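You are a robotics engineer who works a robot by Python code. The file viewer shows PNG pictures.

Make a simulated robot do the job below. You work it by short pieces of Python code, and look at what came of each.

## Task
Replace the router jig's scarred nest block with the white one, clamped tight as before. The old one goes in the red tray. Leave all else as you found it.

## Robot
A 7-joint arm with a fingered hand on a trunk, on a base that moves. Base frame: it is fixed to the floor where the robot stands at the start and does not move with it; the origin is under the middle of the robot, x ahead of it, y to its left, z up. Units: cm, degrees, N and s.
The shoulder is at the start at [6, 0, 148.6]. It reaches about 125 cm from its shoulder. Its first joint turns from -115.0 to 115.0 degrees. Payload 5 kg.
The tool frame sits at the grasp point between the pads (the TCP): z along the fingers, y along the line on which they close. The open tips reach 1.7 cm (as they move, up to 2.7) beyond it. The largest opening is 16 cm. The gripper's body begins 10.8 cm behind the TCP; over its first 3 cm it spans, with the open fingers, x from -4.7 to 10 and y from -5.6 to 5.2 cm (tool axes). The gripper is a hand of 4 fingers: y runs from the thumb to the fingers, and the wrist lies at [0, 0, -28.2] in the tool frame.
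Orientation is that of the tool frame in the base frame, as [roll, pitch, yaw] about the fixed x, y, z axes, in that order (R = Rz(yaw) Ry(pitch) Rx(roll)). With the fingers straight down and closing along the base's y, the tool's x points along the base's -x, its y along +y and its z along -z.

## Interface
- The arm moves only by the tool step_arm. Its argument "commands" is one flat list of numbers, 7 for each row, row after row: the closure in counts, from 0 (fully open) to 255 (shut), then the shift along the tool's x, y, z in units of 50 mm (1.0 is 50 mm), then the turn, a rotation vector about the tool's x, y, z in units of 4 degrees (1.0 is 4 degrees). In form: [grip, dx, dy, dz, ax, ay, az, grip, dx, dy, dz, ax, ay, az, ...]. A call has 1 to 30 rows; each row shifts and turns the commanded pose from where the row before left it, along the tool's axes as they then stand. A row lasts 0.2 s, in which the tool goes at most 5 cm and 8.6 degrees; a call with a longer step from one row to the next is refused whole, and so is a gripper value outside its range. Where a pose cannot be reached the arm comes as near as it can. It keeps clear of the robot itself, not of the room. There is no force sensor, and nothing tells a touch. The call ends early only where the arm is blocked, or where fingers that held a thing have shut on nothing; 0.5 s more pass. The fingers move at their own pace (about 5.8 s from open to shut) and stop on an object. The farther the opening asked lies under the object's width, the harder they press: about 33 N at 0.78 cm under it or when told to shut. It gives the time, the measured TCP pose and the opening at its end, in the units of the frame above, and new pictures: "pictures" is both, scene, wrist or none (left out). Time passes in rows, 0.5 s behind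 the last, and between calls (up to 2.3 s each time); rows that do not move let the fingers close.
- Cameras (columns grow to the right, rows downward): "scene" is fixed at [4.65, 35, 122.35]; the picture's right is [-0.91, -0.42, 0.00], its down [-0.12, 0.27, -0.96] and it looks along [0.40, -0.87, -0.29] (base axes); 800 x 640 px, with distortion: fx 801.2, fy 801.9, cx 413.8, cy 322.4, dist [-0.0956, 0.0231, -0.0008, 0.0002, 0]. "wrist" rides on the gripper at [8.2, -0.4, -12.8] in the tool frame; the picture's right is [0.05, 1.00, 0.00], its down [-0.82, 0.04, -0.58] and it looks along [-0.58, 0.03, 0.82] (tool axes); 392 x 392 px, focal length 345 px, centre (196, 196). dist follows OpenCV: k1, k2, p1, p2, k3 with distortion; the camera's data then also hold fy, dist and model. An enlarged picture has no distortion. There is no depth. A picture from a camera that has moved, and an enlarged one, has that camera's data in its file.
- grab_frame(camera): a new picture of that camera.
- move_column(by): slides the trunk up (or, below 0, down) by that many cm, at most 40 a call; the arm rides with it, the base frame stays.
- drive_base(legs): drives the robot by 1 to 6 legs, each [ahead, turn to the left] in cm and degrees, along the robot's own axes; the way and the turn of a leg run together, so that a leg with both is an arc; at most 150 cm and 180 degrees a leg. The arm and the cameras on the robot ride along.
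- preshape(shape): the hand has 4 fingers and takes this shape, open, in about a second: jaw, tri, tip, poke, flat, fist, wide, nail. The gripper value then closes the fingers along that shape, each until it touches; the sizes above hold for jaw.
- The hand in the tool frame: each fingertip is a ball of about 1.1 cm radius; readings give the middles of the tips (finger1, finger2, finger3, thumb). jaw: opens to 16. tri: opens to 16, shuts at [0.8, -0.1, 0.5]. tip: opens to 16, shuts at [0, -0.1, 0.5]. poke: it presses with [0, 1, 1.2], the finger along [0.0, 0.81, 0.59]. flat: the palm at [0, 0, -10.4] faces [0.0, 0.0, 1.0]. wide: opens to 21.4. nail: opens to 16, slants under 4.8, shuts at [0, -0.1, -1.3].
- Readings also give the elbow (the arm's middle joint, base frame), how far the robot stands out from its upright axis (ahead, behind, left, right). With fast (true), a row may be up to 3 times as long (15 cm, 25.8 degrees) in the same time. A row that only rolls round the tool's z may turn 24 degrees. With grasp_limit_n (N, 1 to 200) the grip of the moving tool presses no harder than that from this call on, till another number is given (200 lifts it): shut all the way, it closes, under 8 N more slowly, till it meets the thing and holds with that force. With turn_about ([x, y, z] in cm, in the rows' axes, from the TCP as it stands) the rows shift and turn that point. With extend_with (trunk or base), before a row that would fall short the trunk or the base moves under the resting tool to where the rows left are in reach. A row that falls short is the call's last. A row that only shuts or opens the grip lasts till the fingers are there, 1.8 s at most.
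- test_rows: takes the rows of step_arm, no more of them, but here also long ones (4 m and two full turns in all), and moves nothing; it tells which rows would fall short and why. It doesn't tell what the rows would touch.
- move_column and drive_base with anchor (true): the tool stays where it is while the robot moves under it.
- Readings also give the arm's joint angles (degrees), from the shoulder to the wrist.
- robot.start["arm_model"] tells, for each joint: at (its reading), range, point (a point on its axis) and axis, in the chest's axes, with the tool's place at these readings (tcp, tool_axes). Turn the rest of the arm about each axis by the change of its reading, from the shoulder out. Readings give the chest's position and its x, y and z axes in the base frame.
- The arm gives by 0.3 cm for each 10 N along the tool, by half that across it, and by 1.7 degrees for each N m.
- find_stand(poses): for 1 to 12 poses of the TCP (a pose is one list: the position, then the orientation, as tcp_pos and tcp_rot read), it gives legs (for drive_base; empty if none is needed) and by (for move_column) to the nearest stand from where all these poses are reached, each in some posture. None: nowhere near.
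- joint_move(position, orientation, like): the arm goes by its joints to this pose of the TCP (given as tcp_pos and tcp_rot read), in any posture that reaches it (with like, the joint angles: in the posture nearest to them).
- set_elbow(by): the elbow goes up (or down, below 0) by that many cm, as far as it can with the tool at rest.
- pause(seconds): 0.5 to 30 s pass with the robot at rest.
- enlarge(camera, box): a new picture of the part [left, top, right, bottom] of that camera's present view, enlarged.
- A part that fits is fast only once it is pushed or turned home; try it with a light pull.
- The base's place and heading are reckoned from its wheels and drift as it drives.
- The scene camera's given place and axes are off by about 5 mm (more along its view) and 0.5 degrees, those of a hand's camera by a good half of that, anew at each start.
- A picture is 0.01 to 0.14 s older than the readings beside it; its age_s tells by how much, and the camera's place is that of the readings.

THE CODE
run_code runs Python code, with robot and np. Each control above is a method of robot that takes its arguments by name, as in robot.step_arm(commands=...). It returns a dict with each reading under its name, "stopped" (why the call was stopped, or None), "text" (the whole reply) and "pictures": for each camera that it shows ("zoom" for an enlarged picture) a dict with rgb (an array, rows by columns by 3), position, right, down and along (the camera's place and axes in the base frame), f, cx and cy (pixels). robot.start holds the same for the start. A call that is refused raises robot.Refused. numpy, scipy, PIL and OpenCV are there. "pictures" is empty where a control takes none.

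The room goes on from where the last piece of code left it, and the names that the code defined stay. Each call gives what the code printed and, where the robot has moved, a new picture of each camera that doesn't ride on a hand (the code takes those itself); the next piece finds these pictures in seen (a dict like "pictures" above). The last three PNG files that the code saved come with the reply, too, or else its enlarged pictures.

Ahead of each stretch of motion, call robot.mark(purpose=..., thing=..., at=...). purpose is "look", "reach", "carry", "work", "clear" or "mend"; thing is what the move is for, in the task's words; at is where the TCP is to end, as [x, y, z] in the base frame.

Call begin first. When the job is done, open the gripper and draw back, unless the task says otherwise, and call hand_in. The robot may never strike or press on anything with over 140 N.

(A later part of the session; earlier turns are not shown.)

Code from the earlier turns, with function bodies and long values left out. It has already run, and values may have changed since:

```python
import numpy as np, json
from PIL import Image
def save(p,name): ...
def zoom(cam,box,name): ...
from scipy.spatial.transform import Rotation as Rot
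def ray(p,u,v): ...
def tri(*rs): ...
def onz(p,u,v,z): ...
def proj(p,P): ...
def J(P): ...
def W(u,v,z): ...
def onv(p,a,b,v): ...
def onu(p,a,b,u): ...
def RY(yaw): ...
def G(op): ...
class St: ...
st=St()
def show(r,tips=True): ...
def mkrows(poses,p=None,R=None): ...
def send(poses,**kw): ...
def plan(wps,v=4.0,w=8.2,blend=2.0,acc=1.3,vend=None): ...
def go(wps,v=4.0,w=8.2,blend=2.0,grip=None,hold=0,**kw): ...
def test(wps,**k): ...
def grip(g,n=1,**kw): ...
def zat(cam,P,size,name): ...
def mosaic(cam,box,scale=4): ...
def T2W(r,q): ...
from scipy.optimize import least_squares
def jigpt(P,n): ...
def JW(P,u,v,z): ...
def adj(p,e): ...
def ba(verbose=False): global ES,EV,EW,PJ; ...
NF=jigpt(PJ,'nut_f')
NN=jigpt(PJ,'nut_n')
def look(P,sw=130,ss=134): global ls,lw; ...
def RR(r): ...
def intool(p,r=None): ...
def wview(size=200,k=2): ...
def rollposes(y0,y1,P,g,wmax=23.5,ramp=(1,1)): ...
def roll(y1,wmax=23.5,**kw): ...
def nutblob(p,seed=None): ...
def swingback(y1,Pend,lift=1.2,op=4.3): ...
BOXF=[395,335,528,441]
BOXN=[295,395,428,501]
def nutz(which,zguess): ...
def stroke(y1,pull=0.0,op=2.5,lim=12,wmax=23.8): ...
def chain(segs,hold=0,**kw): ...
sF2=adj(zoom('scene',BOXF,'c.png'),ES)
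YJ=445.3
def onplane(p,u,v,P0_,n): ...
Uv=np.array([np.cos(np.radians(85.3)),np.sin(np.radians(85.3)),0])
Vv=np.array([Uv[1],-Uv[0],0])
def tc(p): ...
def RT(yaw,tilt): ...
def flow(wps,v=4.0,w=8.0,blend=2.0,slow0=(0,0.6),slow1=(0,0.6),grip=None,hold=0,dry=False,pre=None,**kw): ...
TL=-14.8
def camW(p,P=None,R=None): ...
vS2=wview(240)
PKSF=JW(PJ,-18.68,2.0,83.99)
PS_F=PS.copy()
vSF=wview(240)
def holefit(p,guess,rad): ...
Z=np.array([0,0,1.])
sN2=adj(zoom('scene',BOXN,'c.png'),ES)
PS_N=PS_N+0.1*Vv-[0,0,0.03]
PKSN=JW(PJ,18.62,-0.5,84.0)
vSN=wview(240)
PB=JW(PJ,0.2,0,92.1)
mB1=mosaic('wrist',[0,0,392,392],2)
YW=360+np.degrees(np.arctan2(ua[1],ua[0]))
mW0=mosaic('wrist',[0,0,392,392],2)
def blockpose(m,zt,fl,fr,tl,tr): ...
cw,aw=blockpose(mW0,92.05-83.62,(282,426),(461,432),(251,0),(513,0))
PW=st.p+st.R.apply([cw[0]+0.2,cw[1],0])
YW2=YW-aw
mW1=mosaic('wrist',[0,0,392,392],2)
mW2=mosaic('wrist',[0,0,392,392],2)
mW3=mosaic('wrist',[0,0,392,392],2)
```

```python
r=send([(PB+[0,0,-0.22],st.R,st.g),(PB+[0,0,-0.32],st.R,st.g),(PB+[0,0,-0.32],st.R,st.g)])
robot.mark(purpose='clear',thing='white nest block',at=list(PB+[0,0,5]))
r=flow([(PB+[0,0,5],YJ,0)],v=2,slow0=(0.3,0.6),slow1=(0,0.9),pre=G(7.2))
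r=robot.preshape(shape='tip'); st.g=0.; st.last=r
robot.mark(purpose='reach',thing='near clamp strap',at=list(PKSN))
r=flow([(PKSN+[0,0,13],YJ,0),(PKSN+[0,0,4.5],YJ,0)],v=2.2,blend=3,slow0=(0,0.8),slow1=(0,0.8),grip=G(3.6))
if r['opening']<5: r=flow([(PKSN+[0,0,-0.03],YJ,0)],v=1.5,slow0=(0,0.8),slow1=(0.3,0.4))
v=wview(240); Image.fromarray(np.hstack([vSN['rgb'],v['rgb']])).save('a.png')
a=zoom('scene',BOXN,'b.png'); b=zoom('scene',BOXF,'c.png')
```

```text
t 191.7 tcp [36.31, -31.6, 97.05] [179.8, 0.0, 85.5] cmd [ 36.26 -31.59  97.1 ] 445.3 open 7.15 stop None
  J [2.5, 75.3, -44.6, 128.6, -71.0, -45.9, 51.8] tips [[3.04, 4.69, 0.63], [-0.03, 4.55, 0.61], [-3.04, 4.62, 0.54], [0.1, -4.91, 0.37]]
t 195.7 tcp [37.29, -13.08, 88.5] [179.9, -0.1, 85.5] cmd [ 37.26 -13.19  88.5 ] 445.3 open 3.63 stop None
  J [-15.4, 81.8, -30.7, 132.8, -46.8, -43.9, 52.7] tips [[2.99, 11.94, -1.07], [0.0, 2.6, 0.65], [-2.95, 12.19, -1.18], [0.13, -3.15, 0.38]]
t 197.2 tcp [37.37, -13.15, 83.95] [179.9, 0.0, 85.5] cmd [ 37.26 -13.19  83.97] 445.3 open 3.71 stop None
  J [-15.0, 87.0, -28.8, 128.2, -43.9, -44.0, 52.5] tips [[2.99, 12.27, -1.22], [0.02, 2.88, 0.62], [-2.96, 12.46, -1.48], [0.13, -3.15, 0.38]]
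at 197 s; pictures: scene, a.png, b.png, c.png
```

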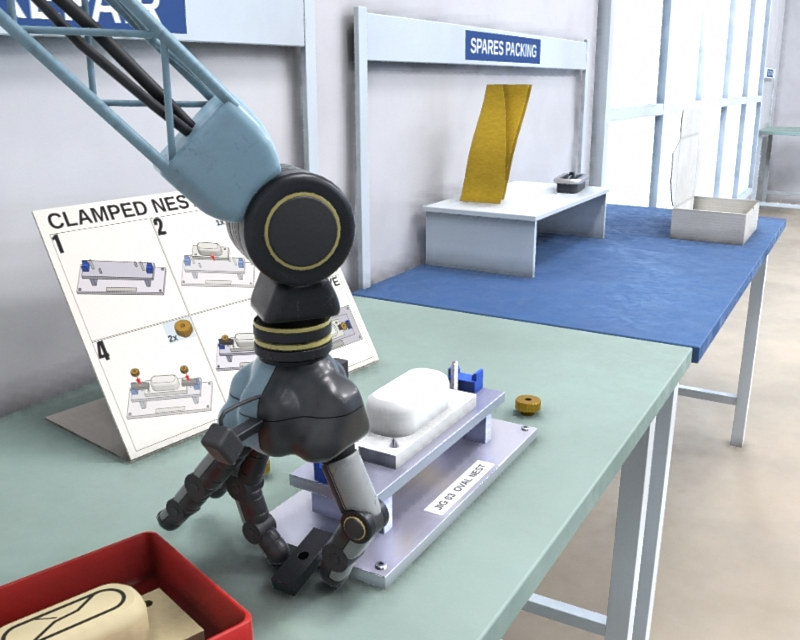

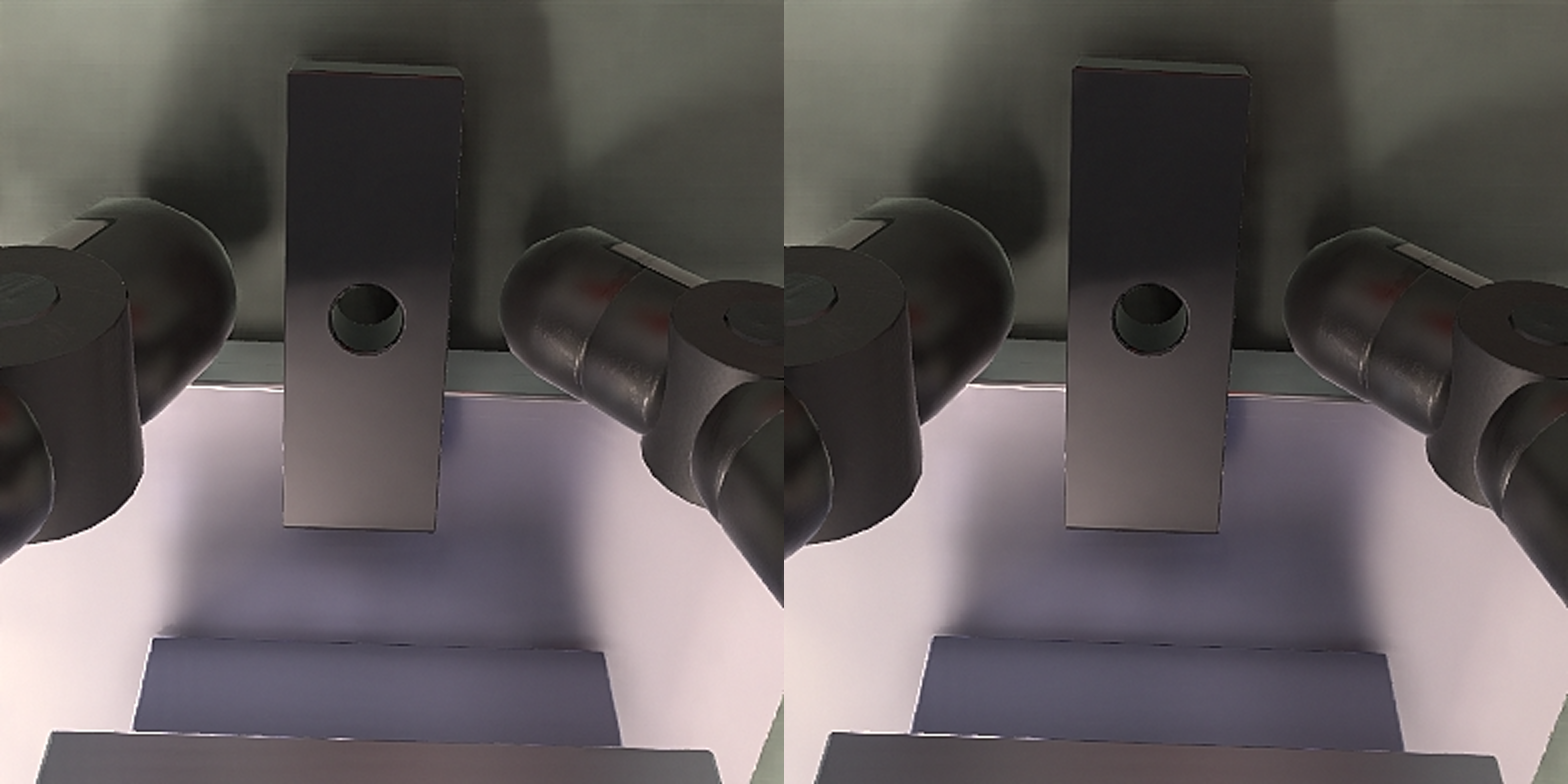

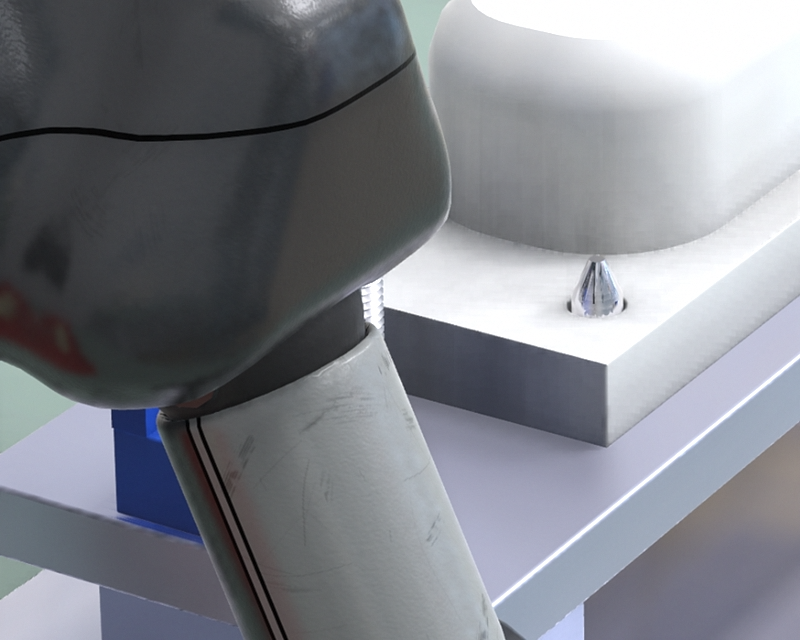

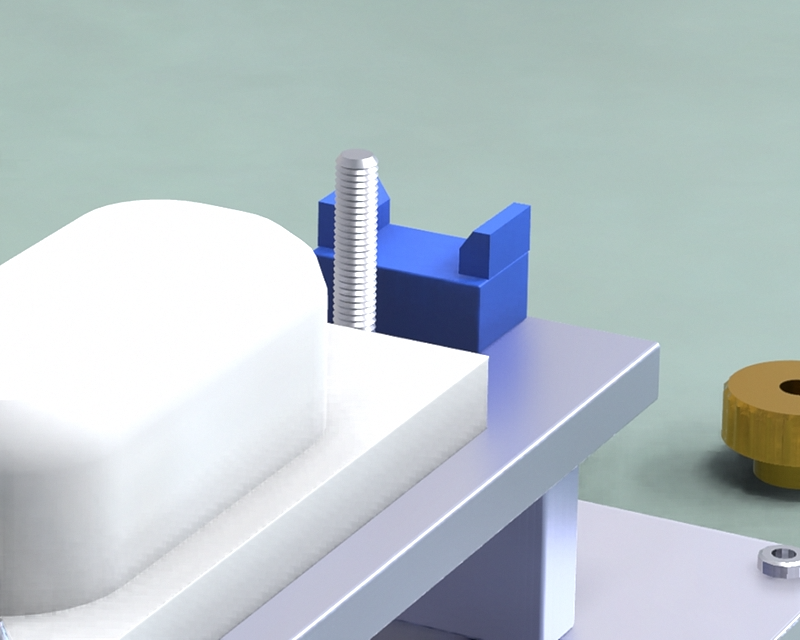

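```python
r=grip(G(1.3),1,grasp_limit_n=12); assert 1.65<r['opening']<2.25
robot.mark(purpose='carry',thing='near clamp strap onto its stud',at=list(PS_N))
PH=PS_N+[-0.03,0.08,3.15]
r=flow([(JW(PJ,18.9,-0.5,95.4),YJ,4),(PH+[0,0,1.6],YJ,14.8),(PH,YJ,14.8)],v=3,blend=[2.0,0.8],slow0=(0.4,0.4),slow1=(0.3,0.4))
v=wview(240); save(v,'a.png'); sH=adj(zoom('scene',[295,380,428,486],'b.png'),ES)
```

```text
t 198.9 tcp [37.4, -13.16, 83.93] [179.9, 0.0, 85.5] cmd [ 37.26 -13.19  83.97] 445.3 open 2.12 stop None
  J [-15.0, 87.0, -28.8, 128.2, -43.9, -44.0, 52.5] tips [[2.98, 10.81, -0.29], [-0.02, 1.81, 0.39], [-2.86, 10.52, -0.02], [0.06, -2.18, 0.27]]
t 201.6 tcp [37.14, -21.8, 94.19] [179.8, -14.9, 85.7] cmd [ 37.12 -21.86  94.07] 445.3 open 1.99 stop None
  J [4.5, 76.0, -37.6, 127.8, -76.9, -52.8, 55.7] tips [[3.02, 9.61, 0.27], [-0.02, 1.81, 0.39], [-2.99, 10.29, 0.21], [-0.03, -2.19, 0.48]]
at 202 s; pictures: scene, a.png, b.png
```

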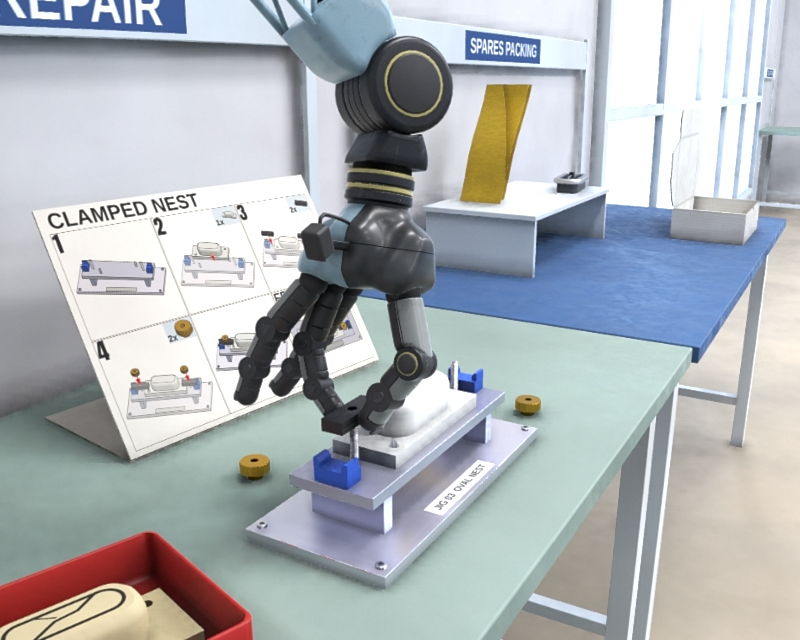

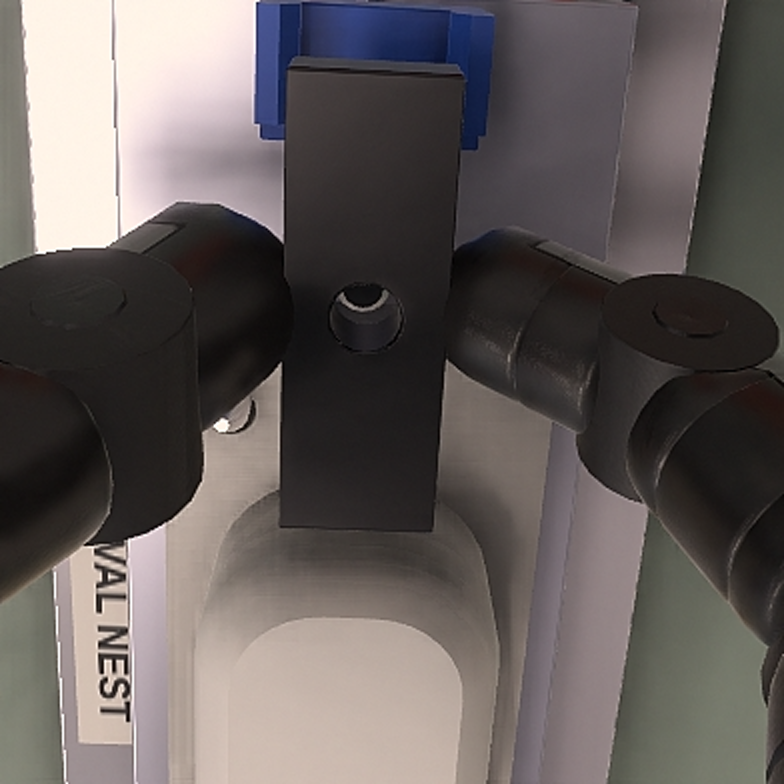

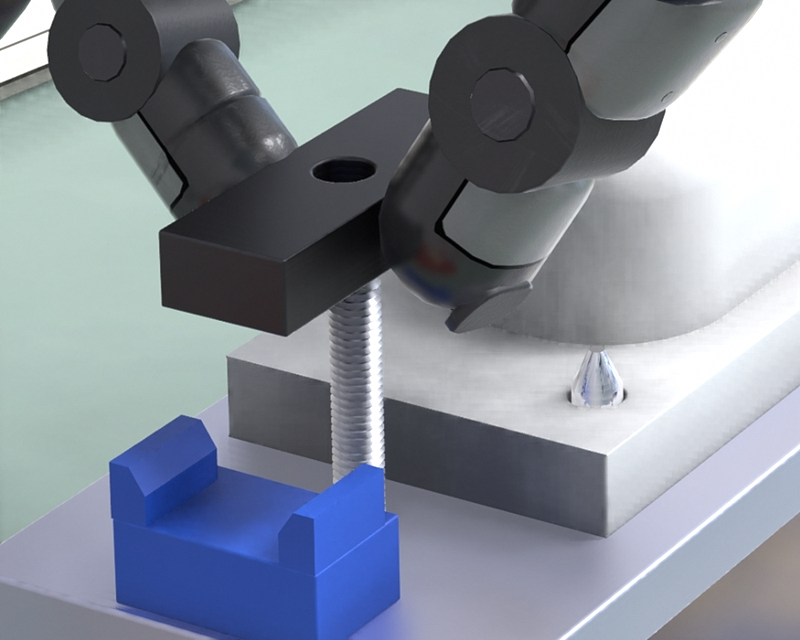

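```python
STN=np.array([NN[0],NN[1],92.59]); STF=np.array([NF[0],NF[1],92.59])
print(proj(sN2,STN),proj(sF2,STF))
def fitbody(wv,wknown,wpts,sv,spts,guess,rs=3.0):
    B0=Rot.from_matrix(np.stack([Uv,-Vv,Z],1))
    def pt(x,q): return guess+x[:3]+(B0*Rot.from_rotvec(np.radians(x[3:6]))).apply([q[0],-q[1],q[2]])
    def res(x):
        c=camW(wv,np.array(st.last['tcp_pos'])+x[6:9],RR(st.last)*Rot.from_rotvec(np.radians(x[9:12]))); R=[]
        for X,uv in wknown: R+=list((proj(c,X)-uv)/1.5)
        for q,uv in wpts: R+=list((proj(c,pt(x,q))-uv)/1.5)
        for q,uv in spts: R+=list((proj(sv,pt(x,q))-uv)/1.5)
        return np.r_[R,x[3:6]/rs,x[6:9]/.1,x[9:12]/.2]
    s=least_squares(res,np.zeros(12)); x=s.x
    print('offset U,V,Z',round(x[:3]@Uv,3),round(x[:3]@Vv,3),round(x[2],3),'rot about U,-V,Z',x[3:6],'tcp corr',x[6:9],'\nres',s.fun.round(1)); return x
x=fitbody(v,[(STN,(365,287)),(jigpt(PJ,'pin_n'),(221,425))],[((0,0,1.2),(366,317.5)),((3.2,-1.1,1.2),(287,69)),((3.2,1.1,1.2),(464,74)),((-3.2,-1.1,1.2),(280,526)),((-3.2,1.1,1.2),(433,530))],
 sH,[((0,0,1.2),(344,169.5)),((3.2,-1.1,1.2),(285,261)),((3.2,1.1,1.2),(160,231)),((3.2,-1.1,0),(287,336)),((3.2,1.1,0),(163,305)),((-3.2,1.1,1.2),(399,88))],STN)
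```

```text
[355.52 186.15] [356.31 155.83]
offset U,V,Z 0.148 0.037 0.573 rot about U,-V,Z [ 0.43 -0.56  0.62] tcp corr [ 0.   0.1 -0.1] 
res [-1.4  0.6  1.  -0.7 -0.2 -0.3 -0.3 -1.   0.5  1.1  0.1 -0.3  0.3  0.1
  0.6  0.1  0.6 -1.  -0.6 -0.7  0.7  0.8 -0.7  1.  -0.  -0.4  0.1 -0.2
  0.2  0.   1.  -1.  -0.4  0.4  0.1]
at 202 s; pictures: none, as the robot has not moved
```

```python
P1=st.p-0.13*Uv-0.04*Vv
r=flow([(P1+[0,0,-0.3],YJ-0.5,14.8),(P1+[0,0,-3.33],YJ-0.5,14.8)],v=0.4,blend=0.05,slow0=(0.8,0.25),slow1=(0.3,0.25))
v=wview(240); save(v,'a.png'); sH=adj(zoom('scene',BOXN,'b.png'),ES)
```

```text
t 204.1 tcp [37.08, -22.0, 90.7] [179.7, -14.9, 85.1] cmd [ 37.07 -21.99  90.74] 444.8 open 2.01 stop None
  J [5.9, 79.4, -35.5, 125.1, -74.3, -52.2, 55.0] tips [[3.02, 9.61, 0.27], [-0.02, 1.81, 0.39], [-2.99, 10.29, 0.21], [-0.03, -2.19, 0.48]]
at 204 s; pictures: scene, a.png, b.png
```

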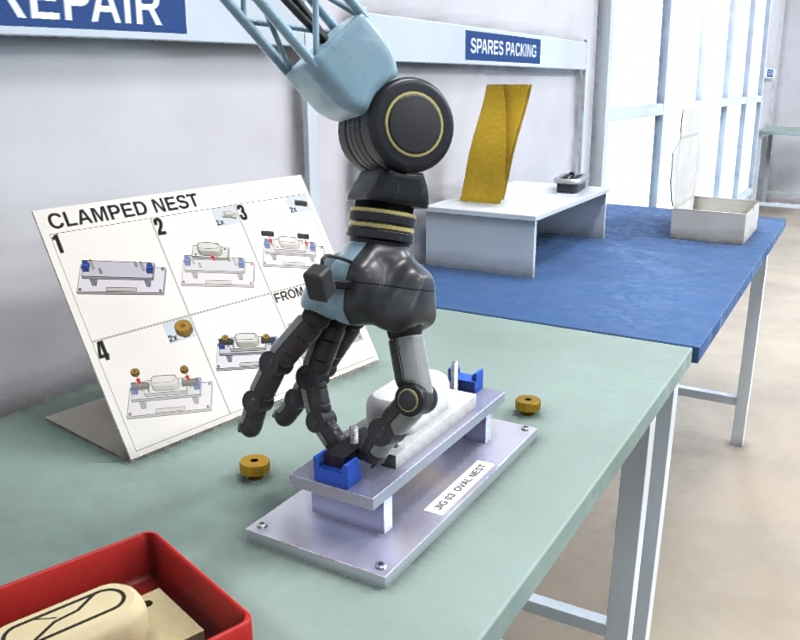

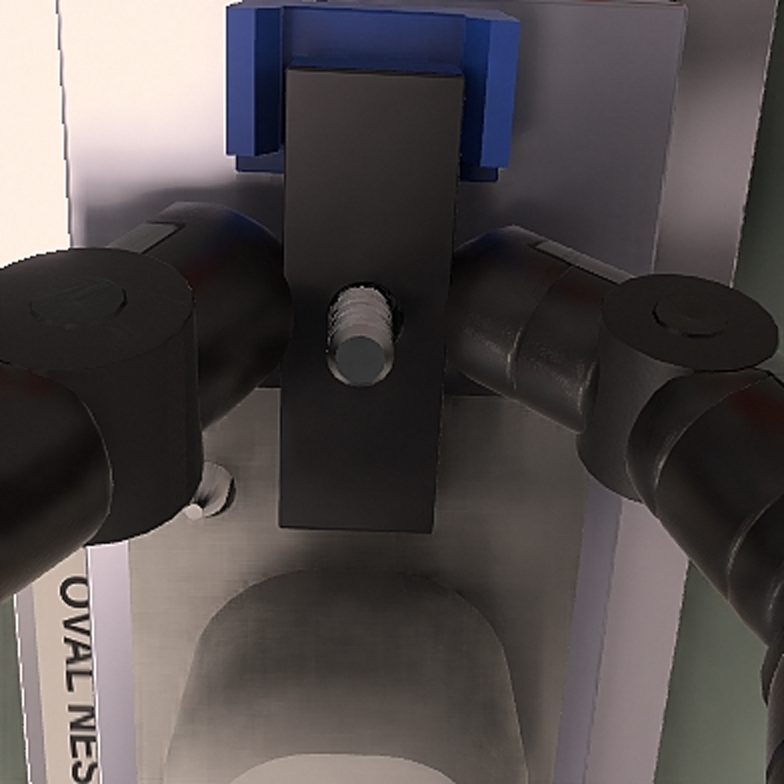

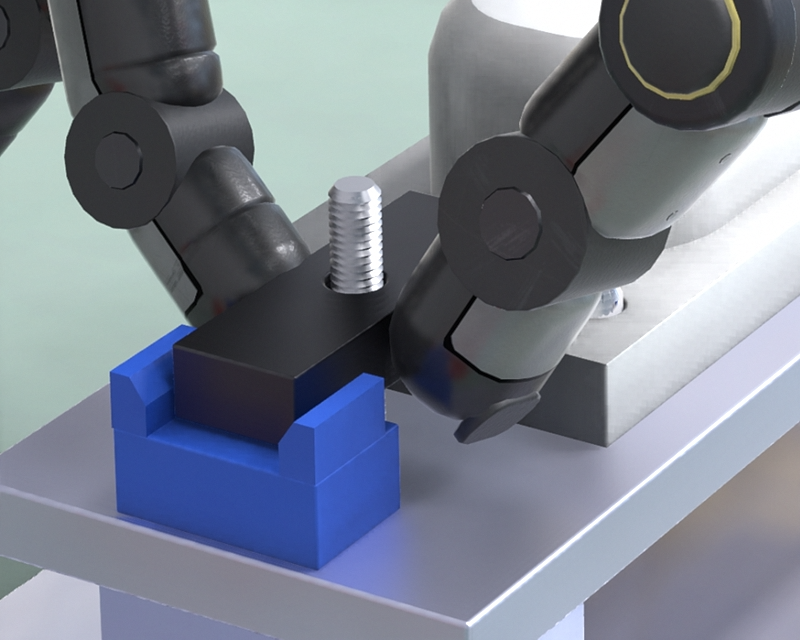

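```python
robot.mark(purpose='reach',thing='far clamp strap',at=list(PKSF))
r=flow([(np.array([st.p[0],st.p[1],97.5]),YJ,12),(np.array([PKSF[0],PKSF[1]-0.2,97.3]),YJ,0),(PKSF,YJ,0)],blend=[2.0,3],slow0=(0.5,0.7),slow1=(0.3,0.4),pre=G(3.7))
v=wview(240); Image.fromarray(np.hstack([vSF['rgb'],v['rgb']])).save('a.png'); a=zoom('scene',BOXN,'b.png')
```

```text
t 209.2 tcp [37.07, -50.41, 84.04] [-180.0, -0.1, 85.4] cmd [ 36.71 -50.57  83.99] 445.3 open 3.74 stop None
  J [21.5, 91.0, -44.9, 97.9, -80.9, -45.8, 61.1] tips [[3.01, 12.37, -1.52], [-0.02, 2.91, 0.56], [-3.0, 12.37, -1.42], [-0.04, -3.07, 0.41]]
at 209 s; pictures: scene, a.png, b.png
```

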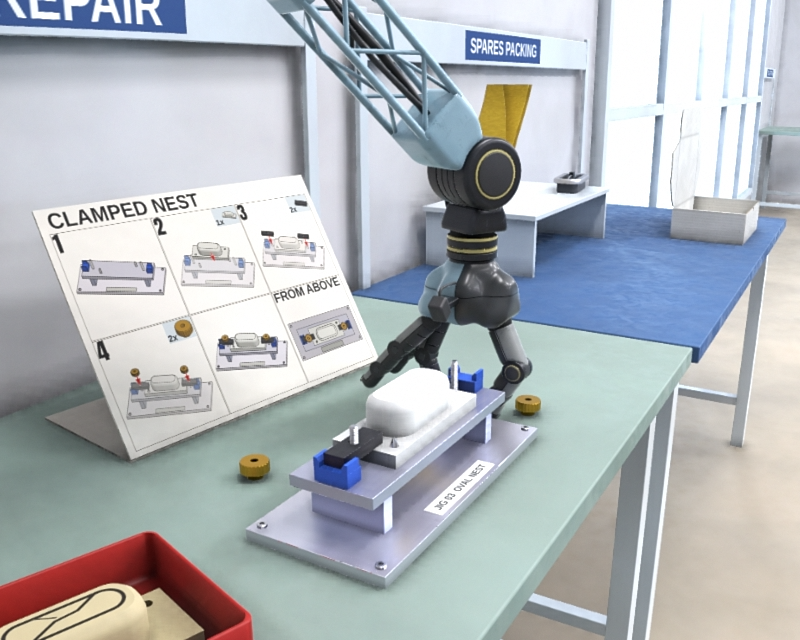

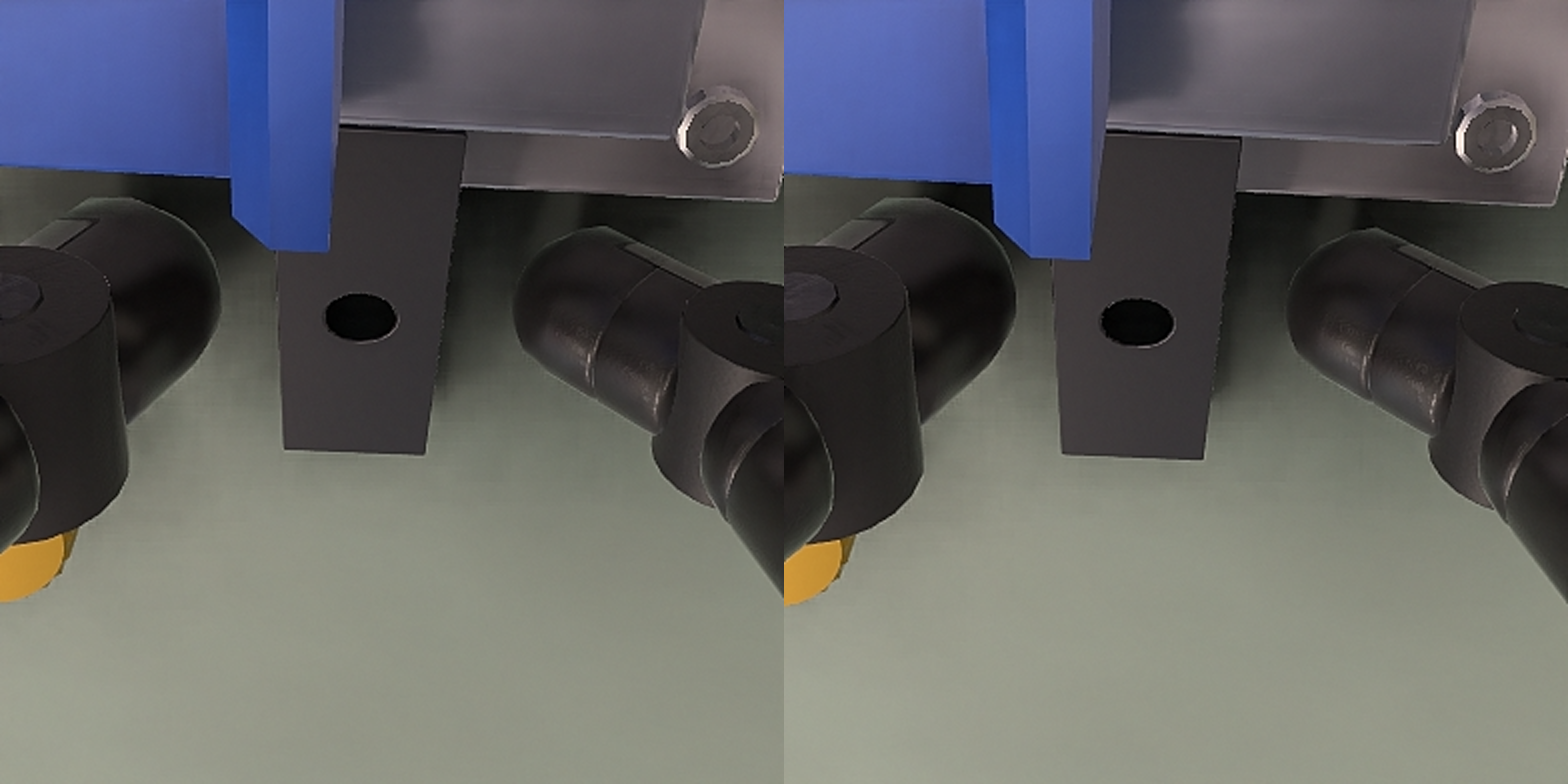

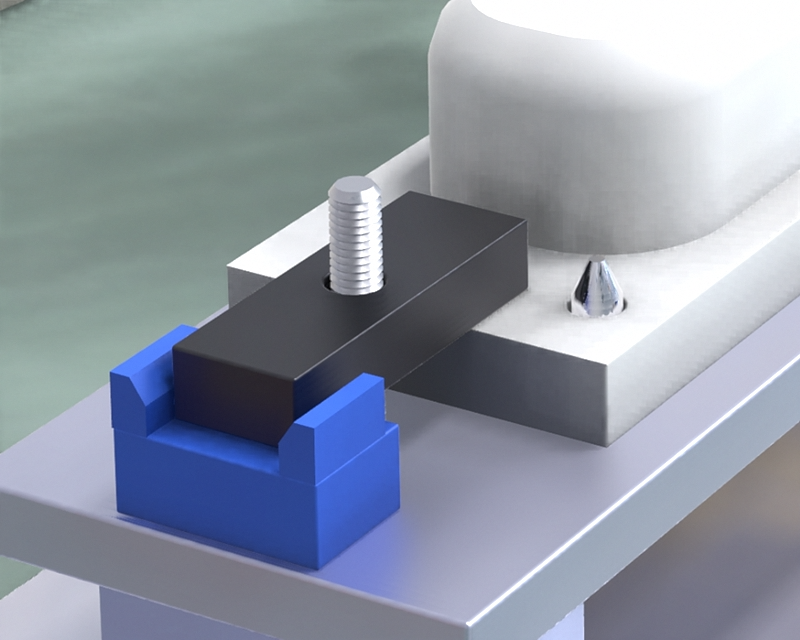

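```python
r=send([(PKSF-0.1*Vv-0.05*Uv,st.R,G(1.3))]*4,grasp_limit_n=12); show(r); assert 1.65<r['opening']<2.25
robot.mark(purpose='carry',thing='far clamp strap onto its stud',at=list(PS_F))
PH=PS_F+[-0.08,0.0,3.1]
r=flow([(JW(PJ,-19.0,1.9,95.4),YJ,-4),(PH+[0,0,1.6],YJ,TL),(PH,YJ,TL)],v=3,blend=[2.0,0.8],slow0=(0.4,0.4),slow1=(0.3,0.4))
v=wview(240); save(v,'a.png'); sH=adj(zoom('scene',[395,315,528,421],'b.png'),ES)
```

```text
t 210.5 tcp [36.83, -50.43, 83.84] [-180.0, -0.1, 85.4] cmd [ 36.61 -50.61  83.99] 445.3 open 2.25 stop None
  J [21.5, 91.0, -44.9, 98.0, -80.7, -45.8, 60.9] tips [[2.93, 11.01, -0.35], [-0.02, 1.94, 0.53], [-3.02, 11.0, -0.24], [0.05, -2.11, 0.23]]
Traceback (most recent call last):
  File "code47", line 2, in <module>
    r=send([(PKSF-0.1*Vv-0.05*Uv,st.R,G(1.3))]*4,grasp_limit_n=12); show(r); assert 1.65<r['opening']<2.25
                                                                                    ^^^^^^^^^^^^^^^^^^^^^^
AssertionError
at 211 s; pictures: scene
```

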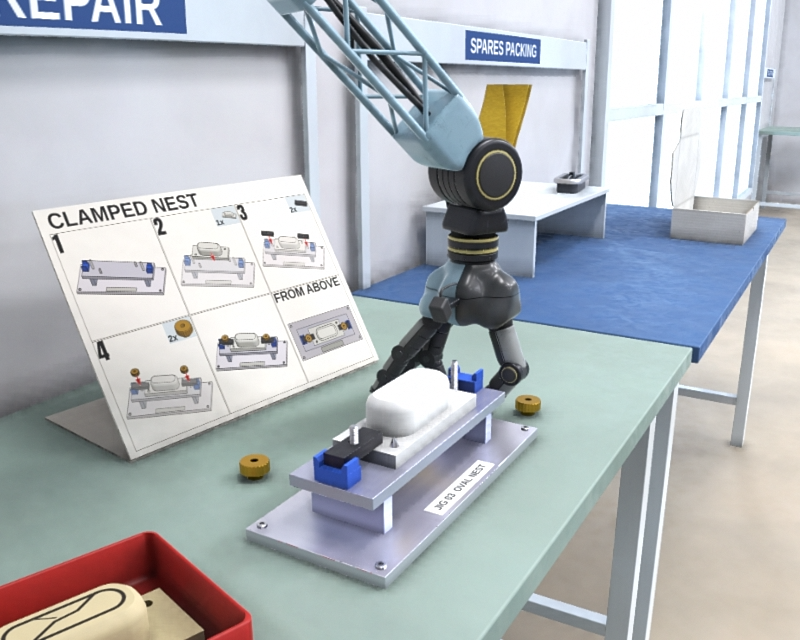

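```python
v=wview(240); Image.fromarray(np.hstack([vS2['rgb'],v['rgb']])).save('a.png')
```

```text
at 211 s; pictures: a.png
```

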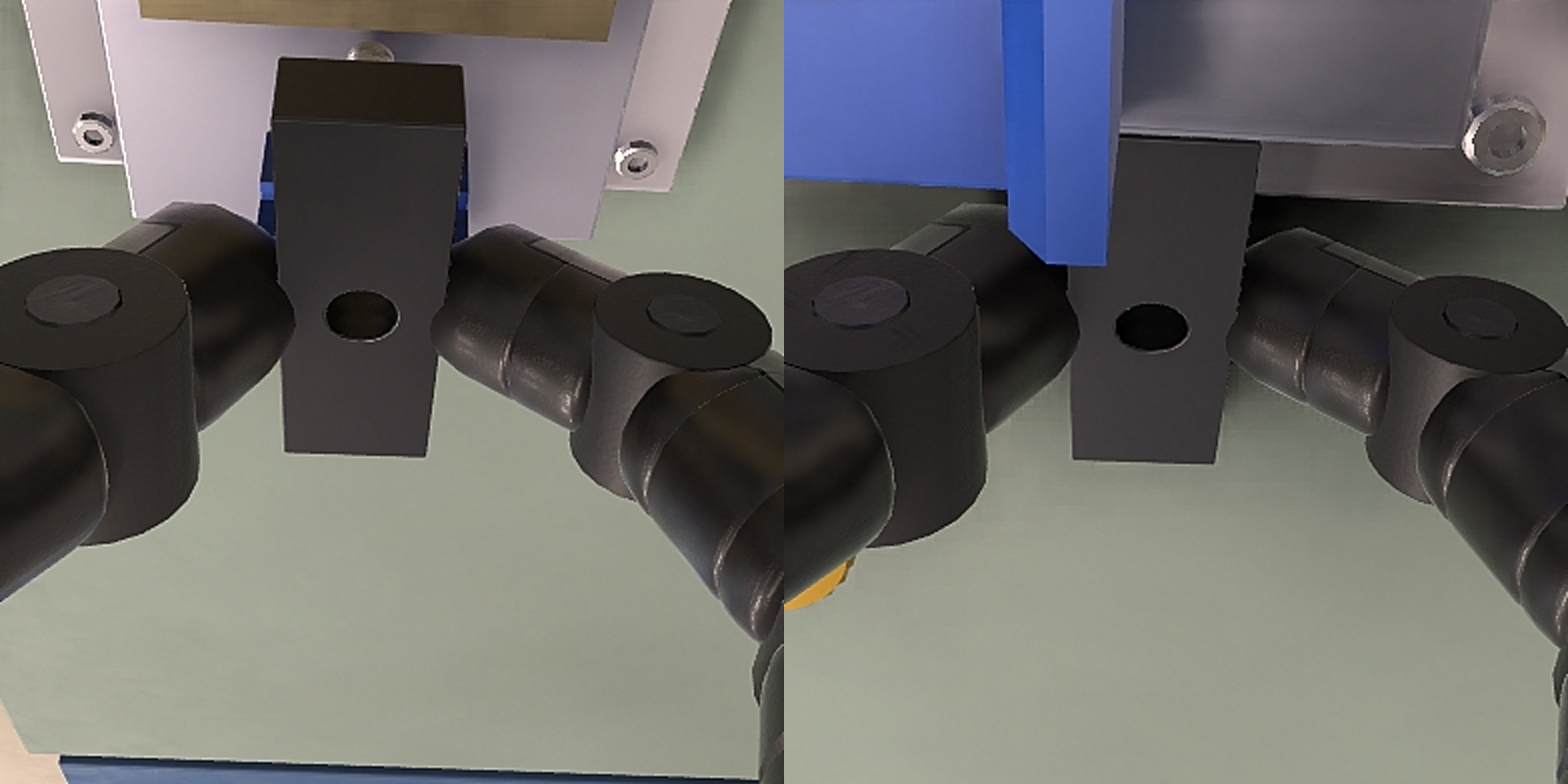

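```python
robot.mark(purpose='carry',thing='far clamp strap onto its stud',at=list(PS_F))
PH=PS_F+[-0.12,0.0,3.05]
r=flow([(JW(PJ,-19.0,1.9,95.4),YJ,-4),(PH+[0,0,1.6],YJ,TL),(PH,YJ,TL)],v=3,blend=[2.0,0.8],slow0=(0.6,0.25),slow1=(0.3,0.4))
v=wview(240); save(v,'a.png'); sH=adj(zoom('scene',[395,315,528,421],'b.png'),ES)
```

```text
t 213.5 tcp [35.42, -41.77, 93.97] [179.7, 14.7, 85.3] cmd [ 35.33 -41.79  94.  ] 445.3 open 2.1 stop None
  J [2.6, 83.8, -47.2, 123.2, -55.2, -40.4, 44.1] tips [[3.0, 9.81, 0.32], [-0.02, 1.94, 0.53], [-3.0, 9.4, 0.45], [0.05, -2.11, 0.23]]
at 214 s; pictures: scene, a.png, b.png
```

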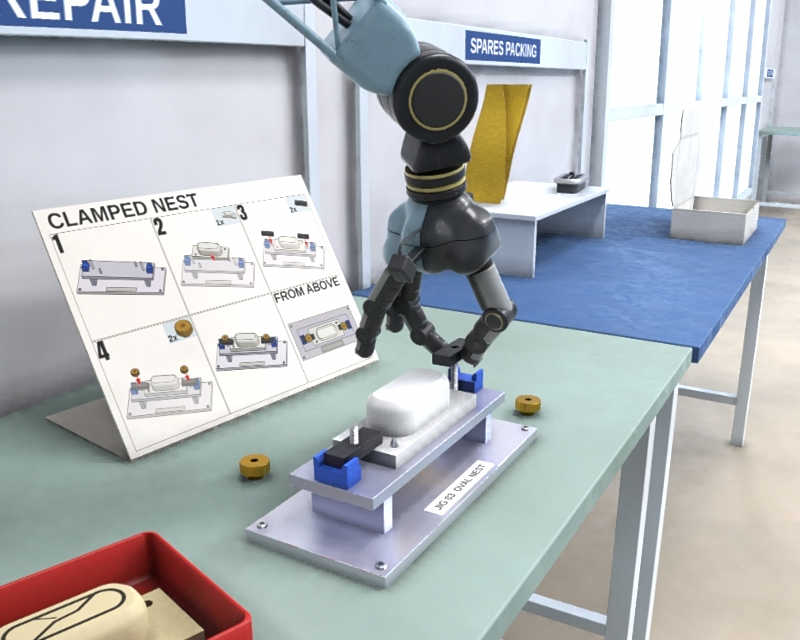

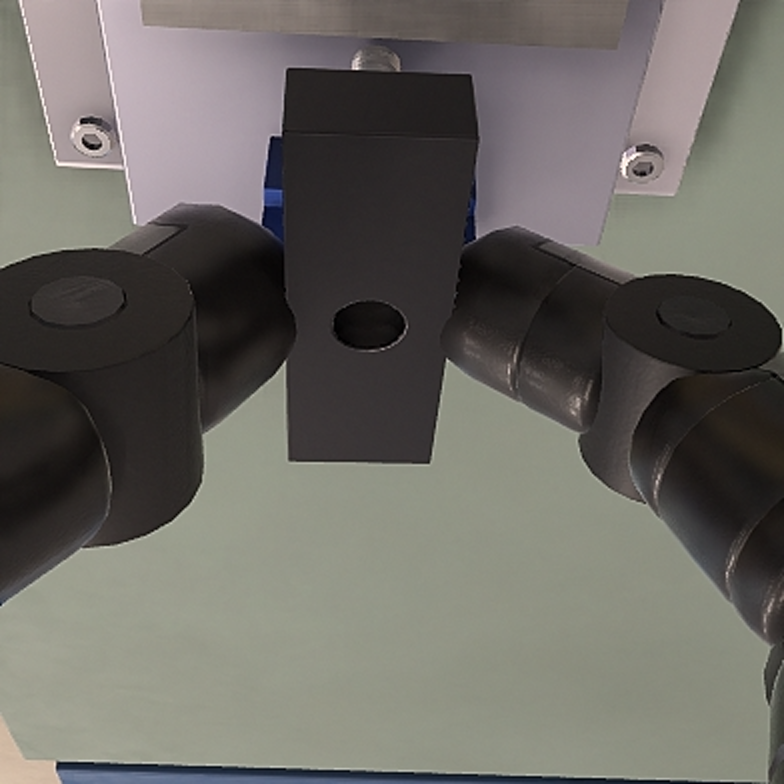

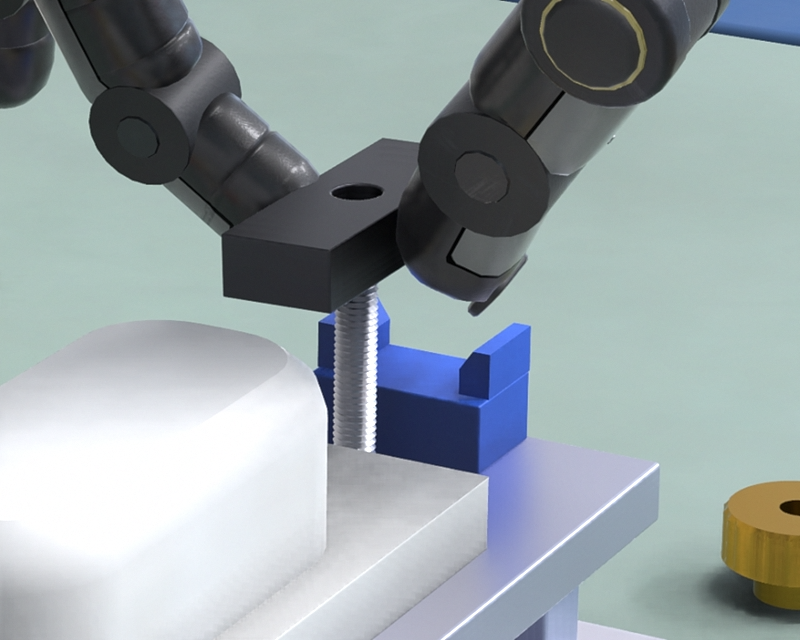

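```python
x=fitbody(v,[(jigpt(PJ,'screw_ff'),(91,141)),(jigpt(PJ,'screw_fb'),(643,167)),(jigpt(PJ,'base_ff'),(56,162)),(jigpt(PJ,'base_fb'),(678,195)),(jigpt(PJ,'plate_fb'),(599,244)),(jigpt(PJ,'plate_ff'),(135,224))],
 [((0,0,1.2),(369.5,325)),((3.2,-1.1,1.2),(283,131)),((3.2,1.1,1.2),(478,137)),((-3.2,-1.1,1.2),(289,461)),((-3.2,1.1,1.2),(430,463)),((3.2,-1.1,0),(287,69)),((3.2,1.1,0),(472,75))],
 sH,[((0,0,1.2),(357,191)),((3.2,-1.1,1.2),(330,251)),((3.2,1.1,1.2),(222,235)),((3.2,-1.1,0),(331,313)),((3.2,1.1,0),(223,296)),((-3.2,1.1,1.2),(384,138))],STF)
```

```text
offset U,V,Z -0.083 -0.004 0.407 rot about U,-V,Z [ 2.07  0.09 -0.41] tcp corr [ 0.01 -0.14 -0.09] 
res [ 1.6 -0.8 -0.1 -0.2  1.   1.7 -2.  -0.5 -0.7  0.3 -0.5 -0.8 -0.3  0.2
 -0.2  0.8  0.9  1.  -0.1  0.1  0.5  0.2 -0.2 -1.2 -0.  -0.8  0.7  0.5
  0.2 -0.5 -0.4 -0.7  0.4  0.9  0.   0.8 -0.1 -0.4  0.7  0.  -0.1  0.1
 -1.4 -0.9  0.6  0.1  0.1]
at 214 s; pictures: none, as the robot has not moved
```

```python
P1=st.p+0.06*Uv-0.02*Vv
r=flow([(P1+[0,0,-0.2],YJ+0.3,TL),(P1+[0,0,-3.18],YJ+0.3,TL)],v=0.4,blend=0.05,slow0=(0.7,0.22),slow1=(0.3,0.25))
v=wview(240); save(v,'a.png'); sH=adj(zoom('scene',[395,315,528,421],'b.png'),ES)
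```

```text
t 215.9 tcp [35.43, -41.64, 90.83] [179.7, 14.7, 85.3] cmd [ 35.31 -41.72  90.81] 445.6 open 2.1 stop None
  J [2.8, 86.6, -45.9, 121.2, -52.9, -40.4, 44.1] tips [[3.0, 9.81, 0.32], [0.0, 1.79, 0.47], [-3.0, 9.4, 0.45], [0.05, -2.11, 0.23]]
at 216 s; pictures: scene, a.png, b.png
```

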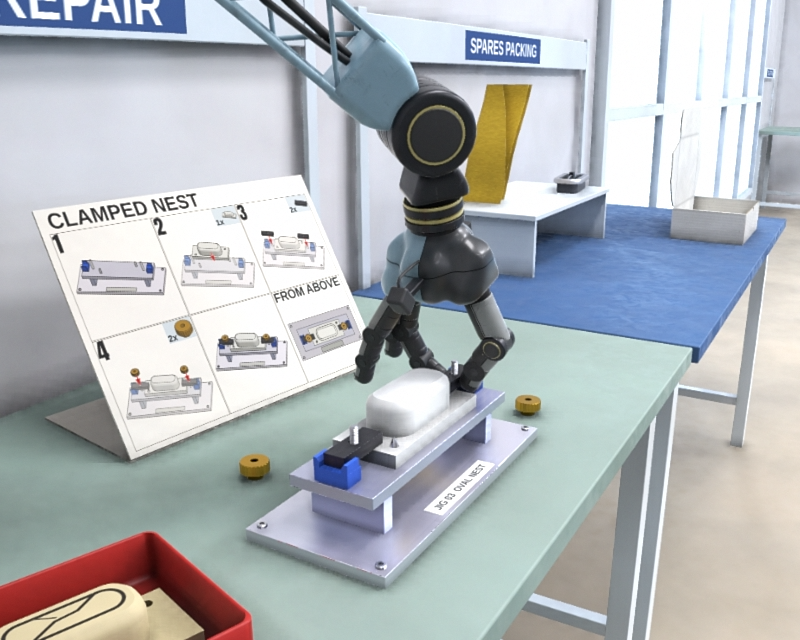

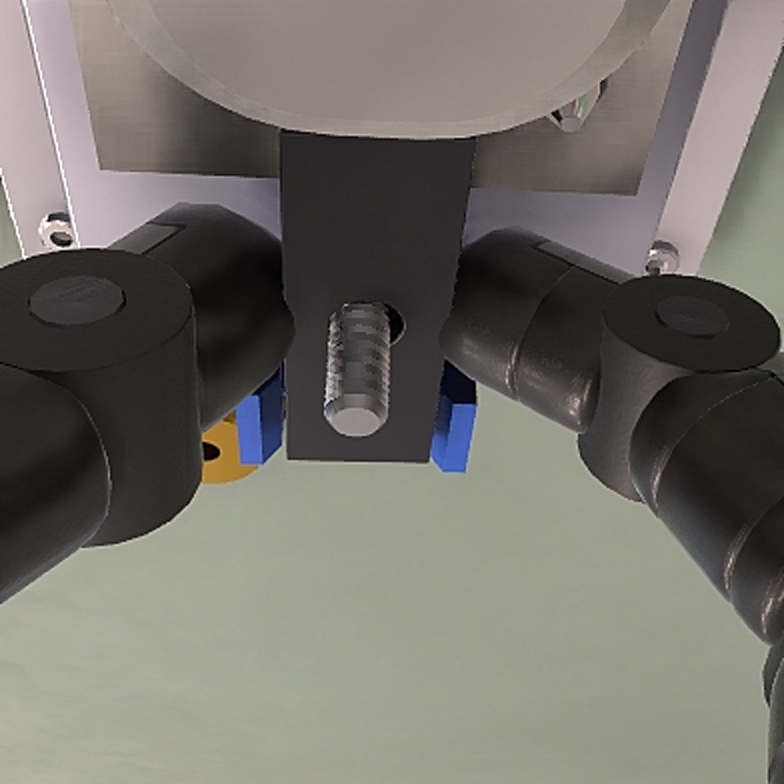

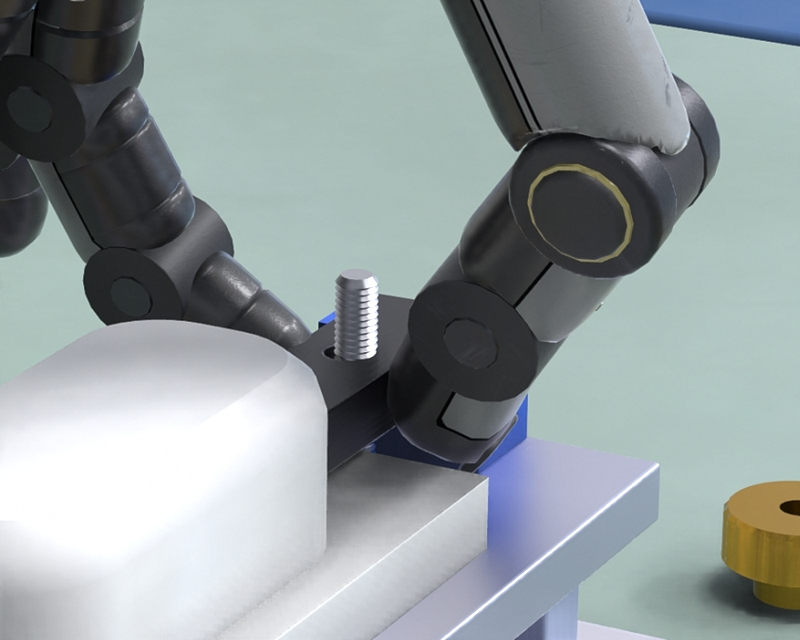

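```python
r=send([(st.p-0.08*Vv-0.08*Z,st.R,st.g)])
PK=np.array([30.38,-54.55,84.03])
robot.mark(purpose='reach',thing='far thumb nut',at=list(PK))
r=flow([(np.array([st.p[0],st.p[1],96.0]),YJ,-10),(np.array([PK[0],PK[1],94.5]),445,0),(PK,445,0)],blend=[1.6,3],slow0=(0.5,0.7),slow1=(0.3,0.4),pre=G(4.3))
v=wview(); print(holefit(v,(362,296),39)); save(v,'a.png'); a=zoom('scene',BOXF,'b.png')
```

```text
t 220.3 tcp [30.64, -54.43, 84.11] [179.8, 0.0, 85.1] cmd [ 30.38 -54.55  84.03] 445.0 open 4.3 stop None
  J [27.5, 92.5, -47.1, 97.2, -79.8, -48.1, 55.3] tips [[2.99, 12.5, -1.48], [0.02, 3.19, 0.72], [-2.98, 12.35, -1.35], [0.01, -3.43, 0.52]]
[344.92 285.78]
at 220 s; pictures: scene, a.png, b.png
```

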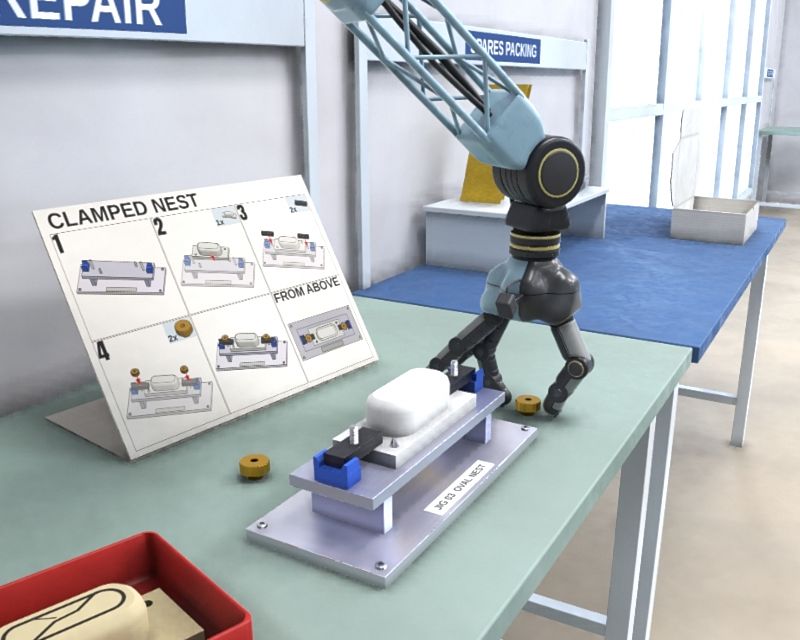

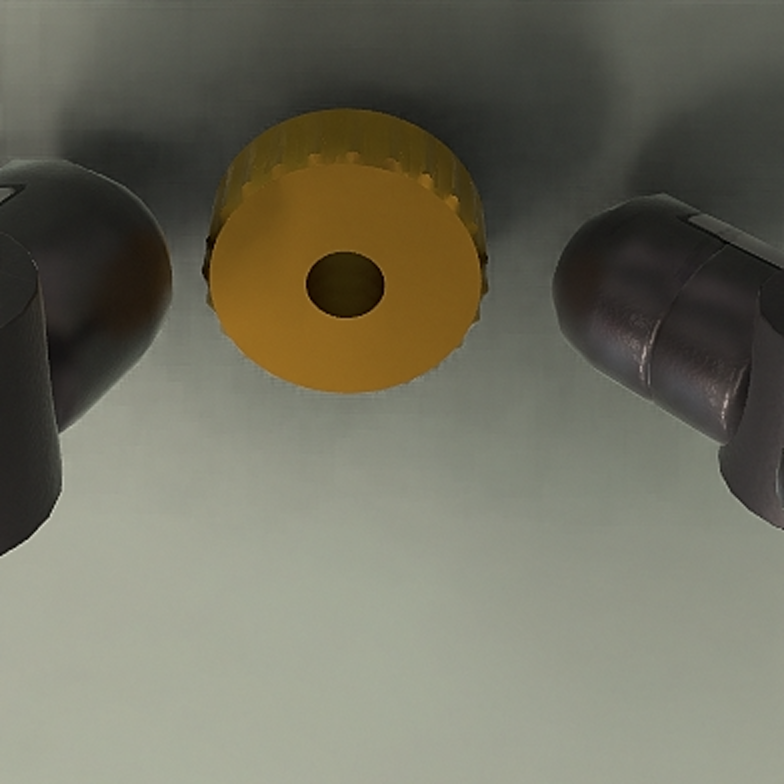

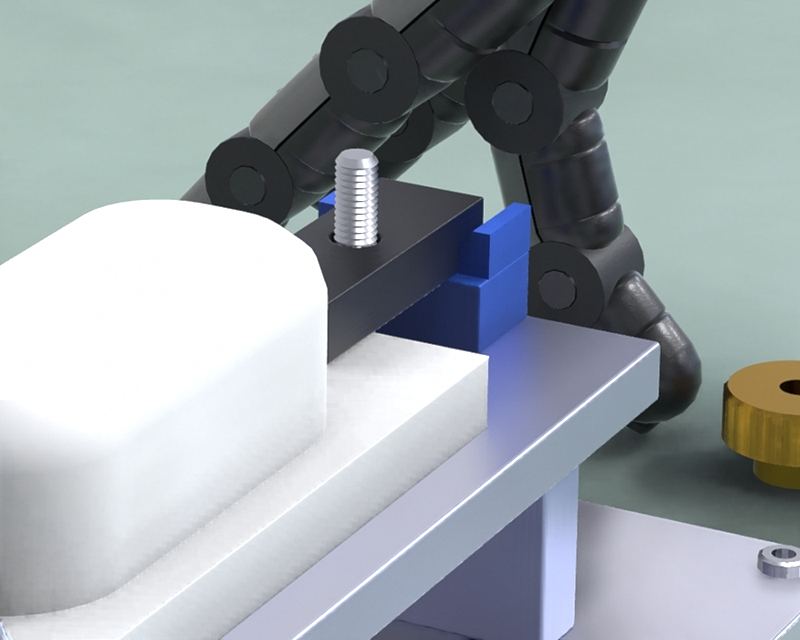

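```python
P1=st.p+st.R.apply([0.1,-0.2,0.03])
r=send([(P1,st.R,st.g),(P1,st.R,G(2.6)),(P1,st.R,G(2.6))],grasp_limit_n=12); show(r)
v=wview(); h=holefit(v,(362,296),39); print(h); save(v,'c.png')
assert 2.55<r['opening']<3.3 and np.linalg.norm(h-[362,296])<14
robot.mark(purpose='carry',thing='far thumb nut onto its stud',at=[NF[0],NF[1],93.4])
PH=np.array([35.33,-41.83,94.8])
r=flow([(np.array([P1[0],P1[1],96.0]),450,0),(PH+[0,0,1.8],484,0),(PH,484,0)],v=3,blend=[3.0,0.9],slow0=(0.4,0.4),slow1=(0.3,0.4))
v=wview(300); save(v,'a.png'); sH=adj(zoom('scene',[395,315,528,421],'b.png'),ES)
```

```text
t 222.0 tcp [30.41, -54.43, 83.95] [179.8, 0.0, 85.1] cmd [ 30.19 -54.43  84.  ] 445.0 open 2.81 stop None
  J [27.5, 92.5, -47.0, 97.6, -79.4, -48.0, 54.8] tips [[3.0, 10.78, -0.28], [0.11, 2.14, 0.59], [-2.99, 10.82, -0.08], [-0.05, -2.69, 0.38]]
[356.1 304.7]
t 224.9 tcp [35.48, -41.55, 94.78] [-179.8, 0.1, 123.9] cmd [ 35.33 -41.83  94.8 ] 484.0 open 2.76 stop None
  J [10.5, 81.4, -48.9, 117.8, -77.0, -49.7, 16.3] tips [[3.04, 9.46, 0.43], [0.02, 2.36, 0.54], [-3.08, 10.62, 0.01], [0.05, -2.7, 0.46]]
at 225 s; pictures: scene, c.png, a.png, b.png
```

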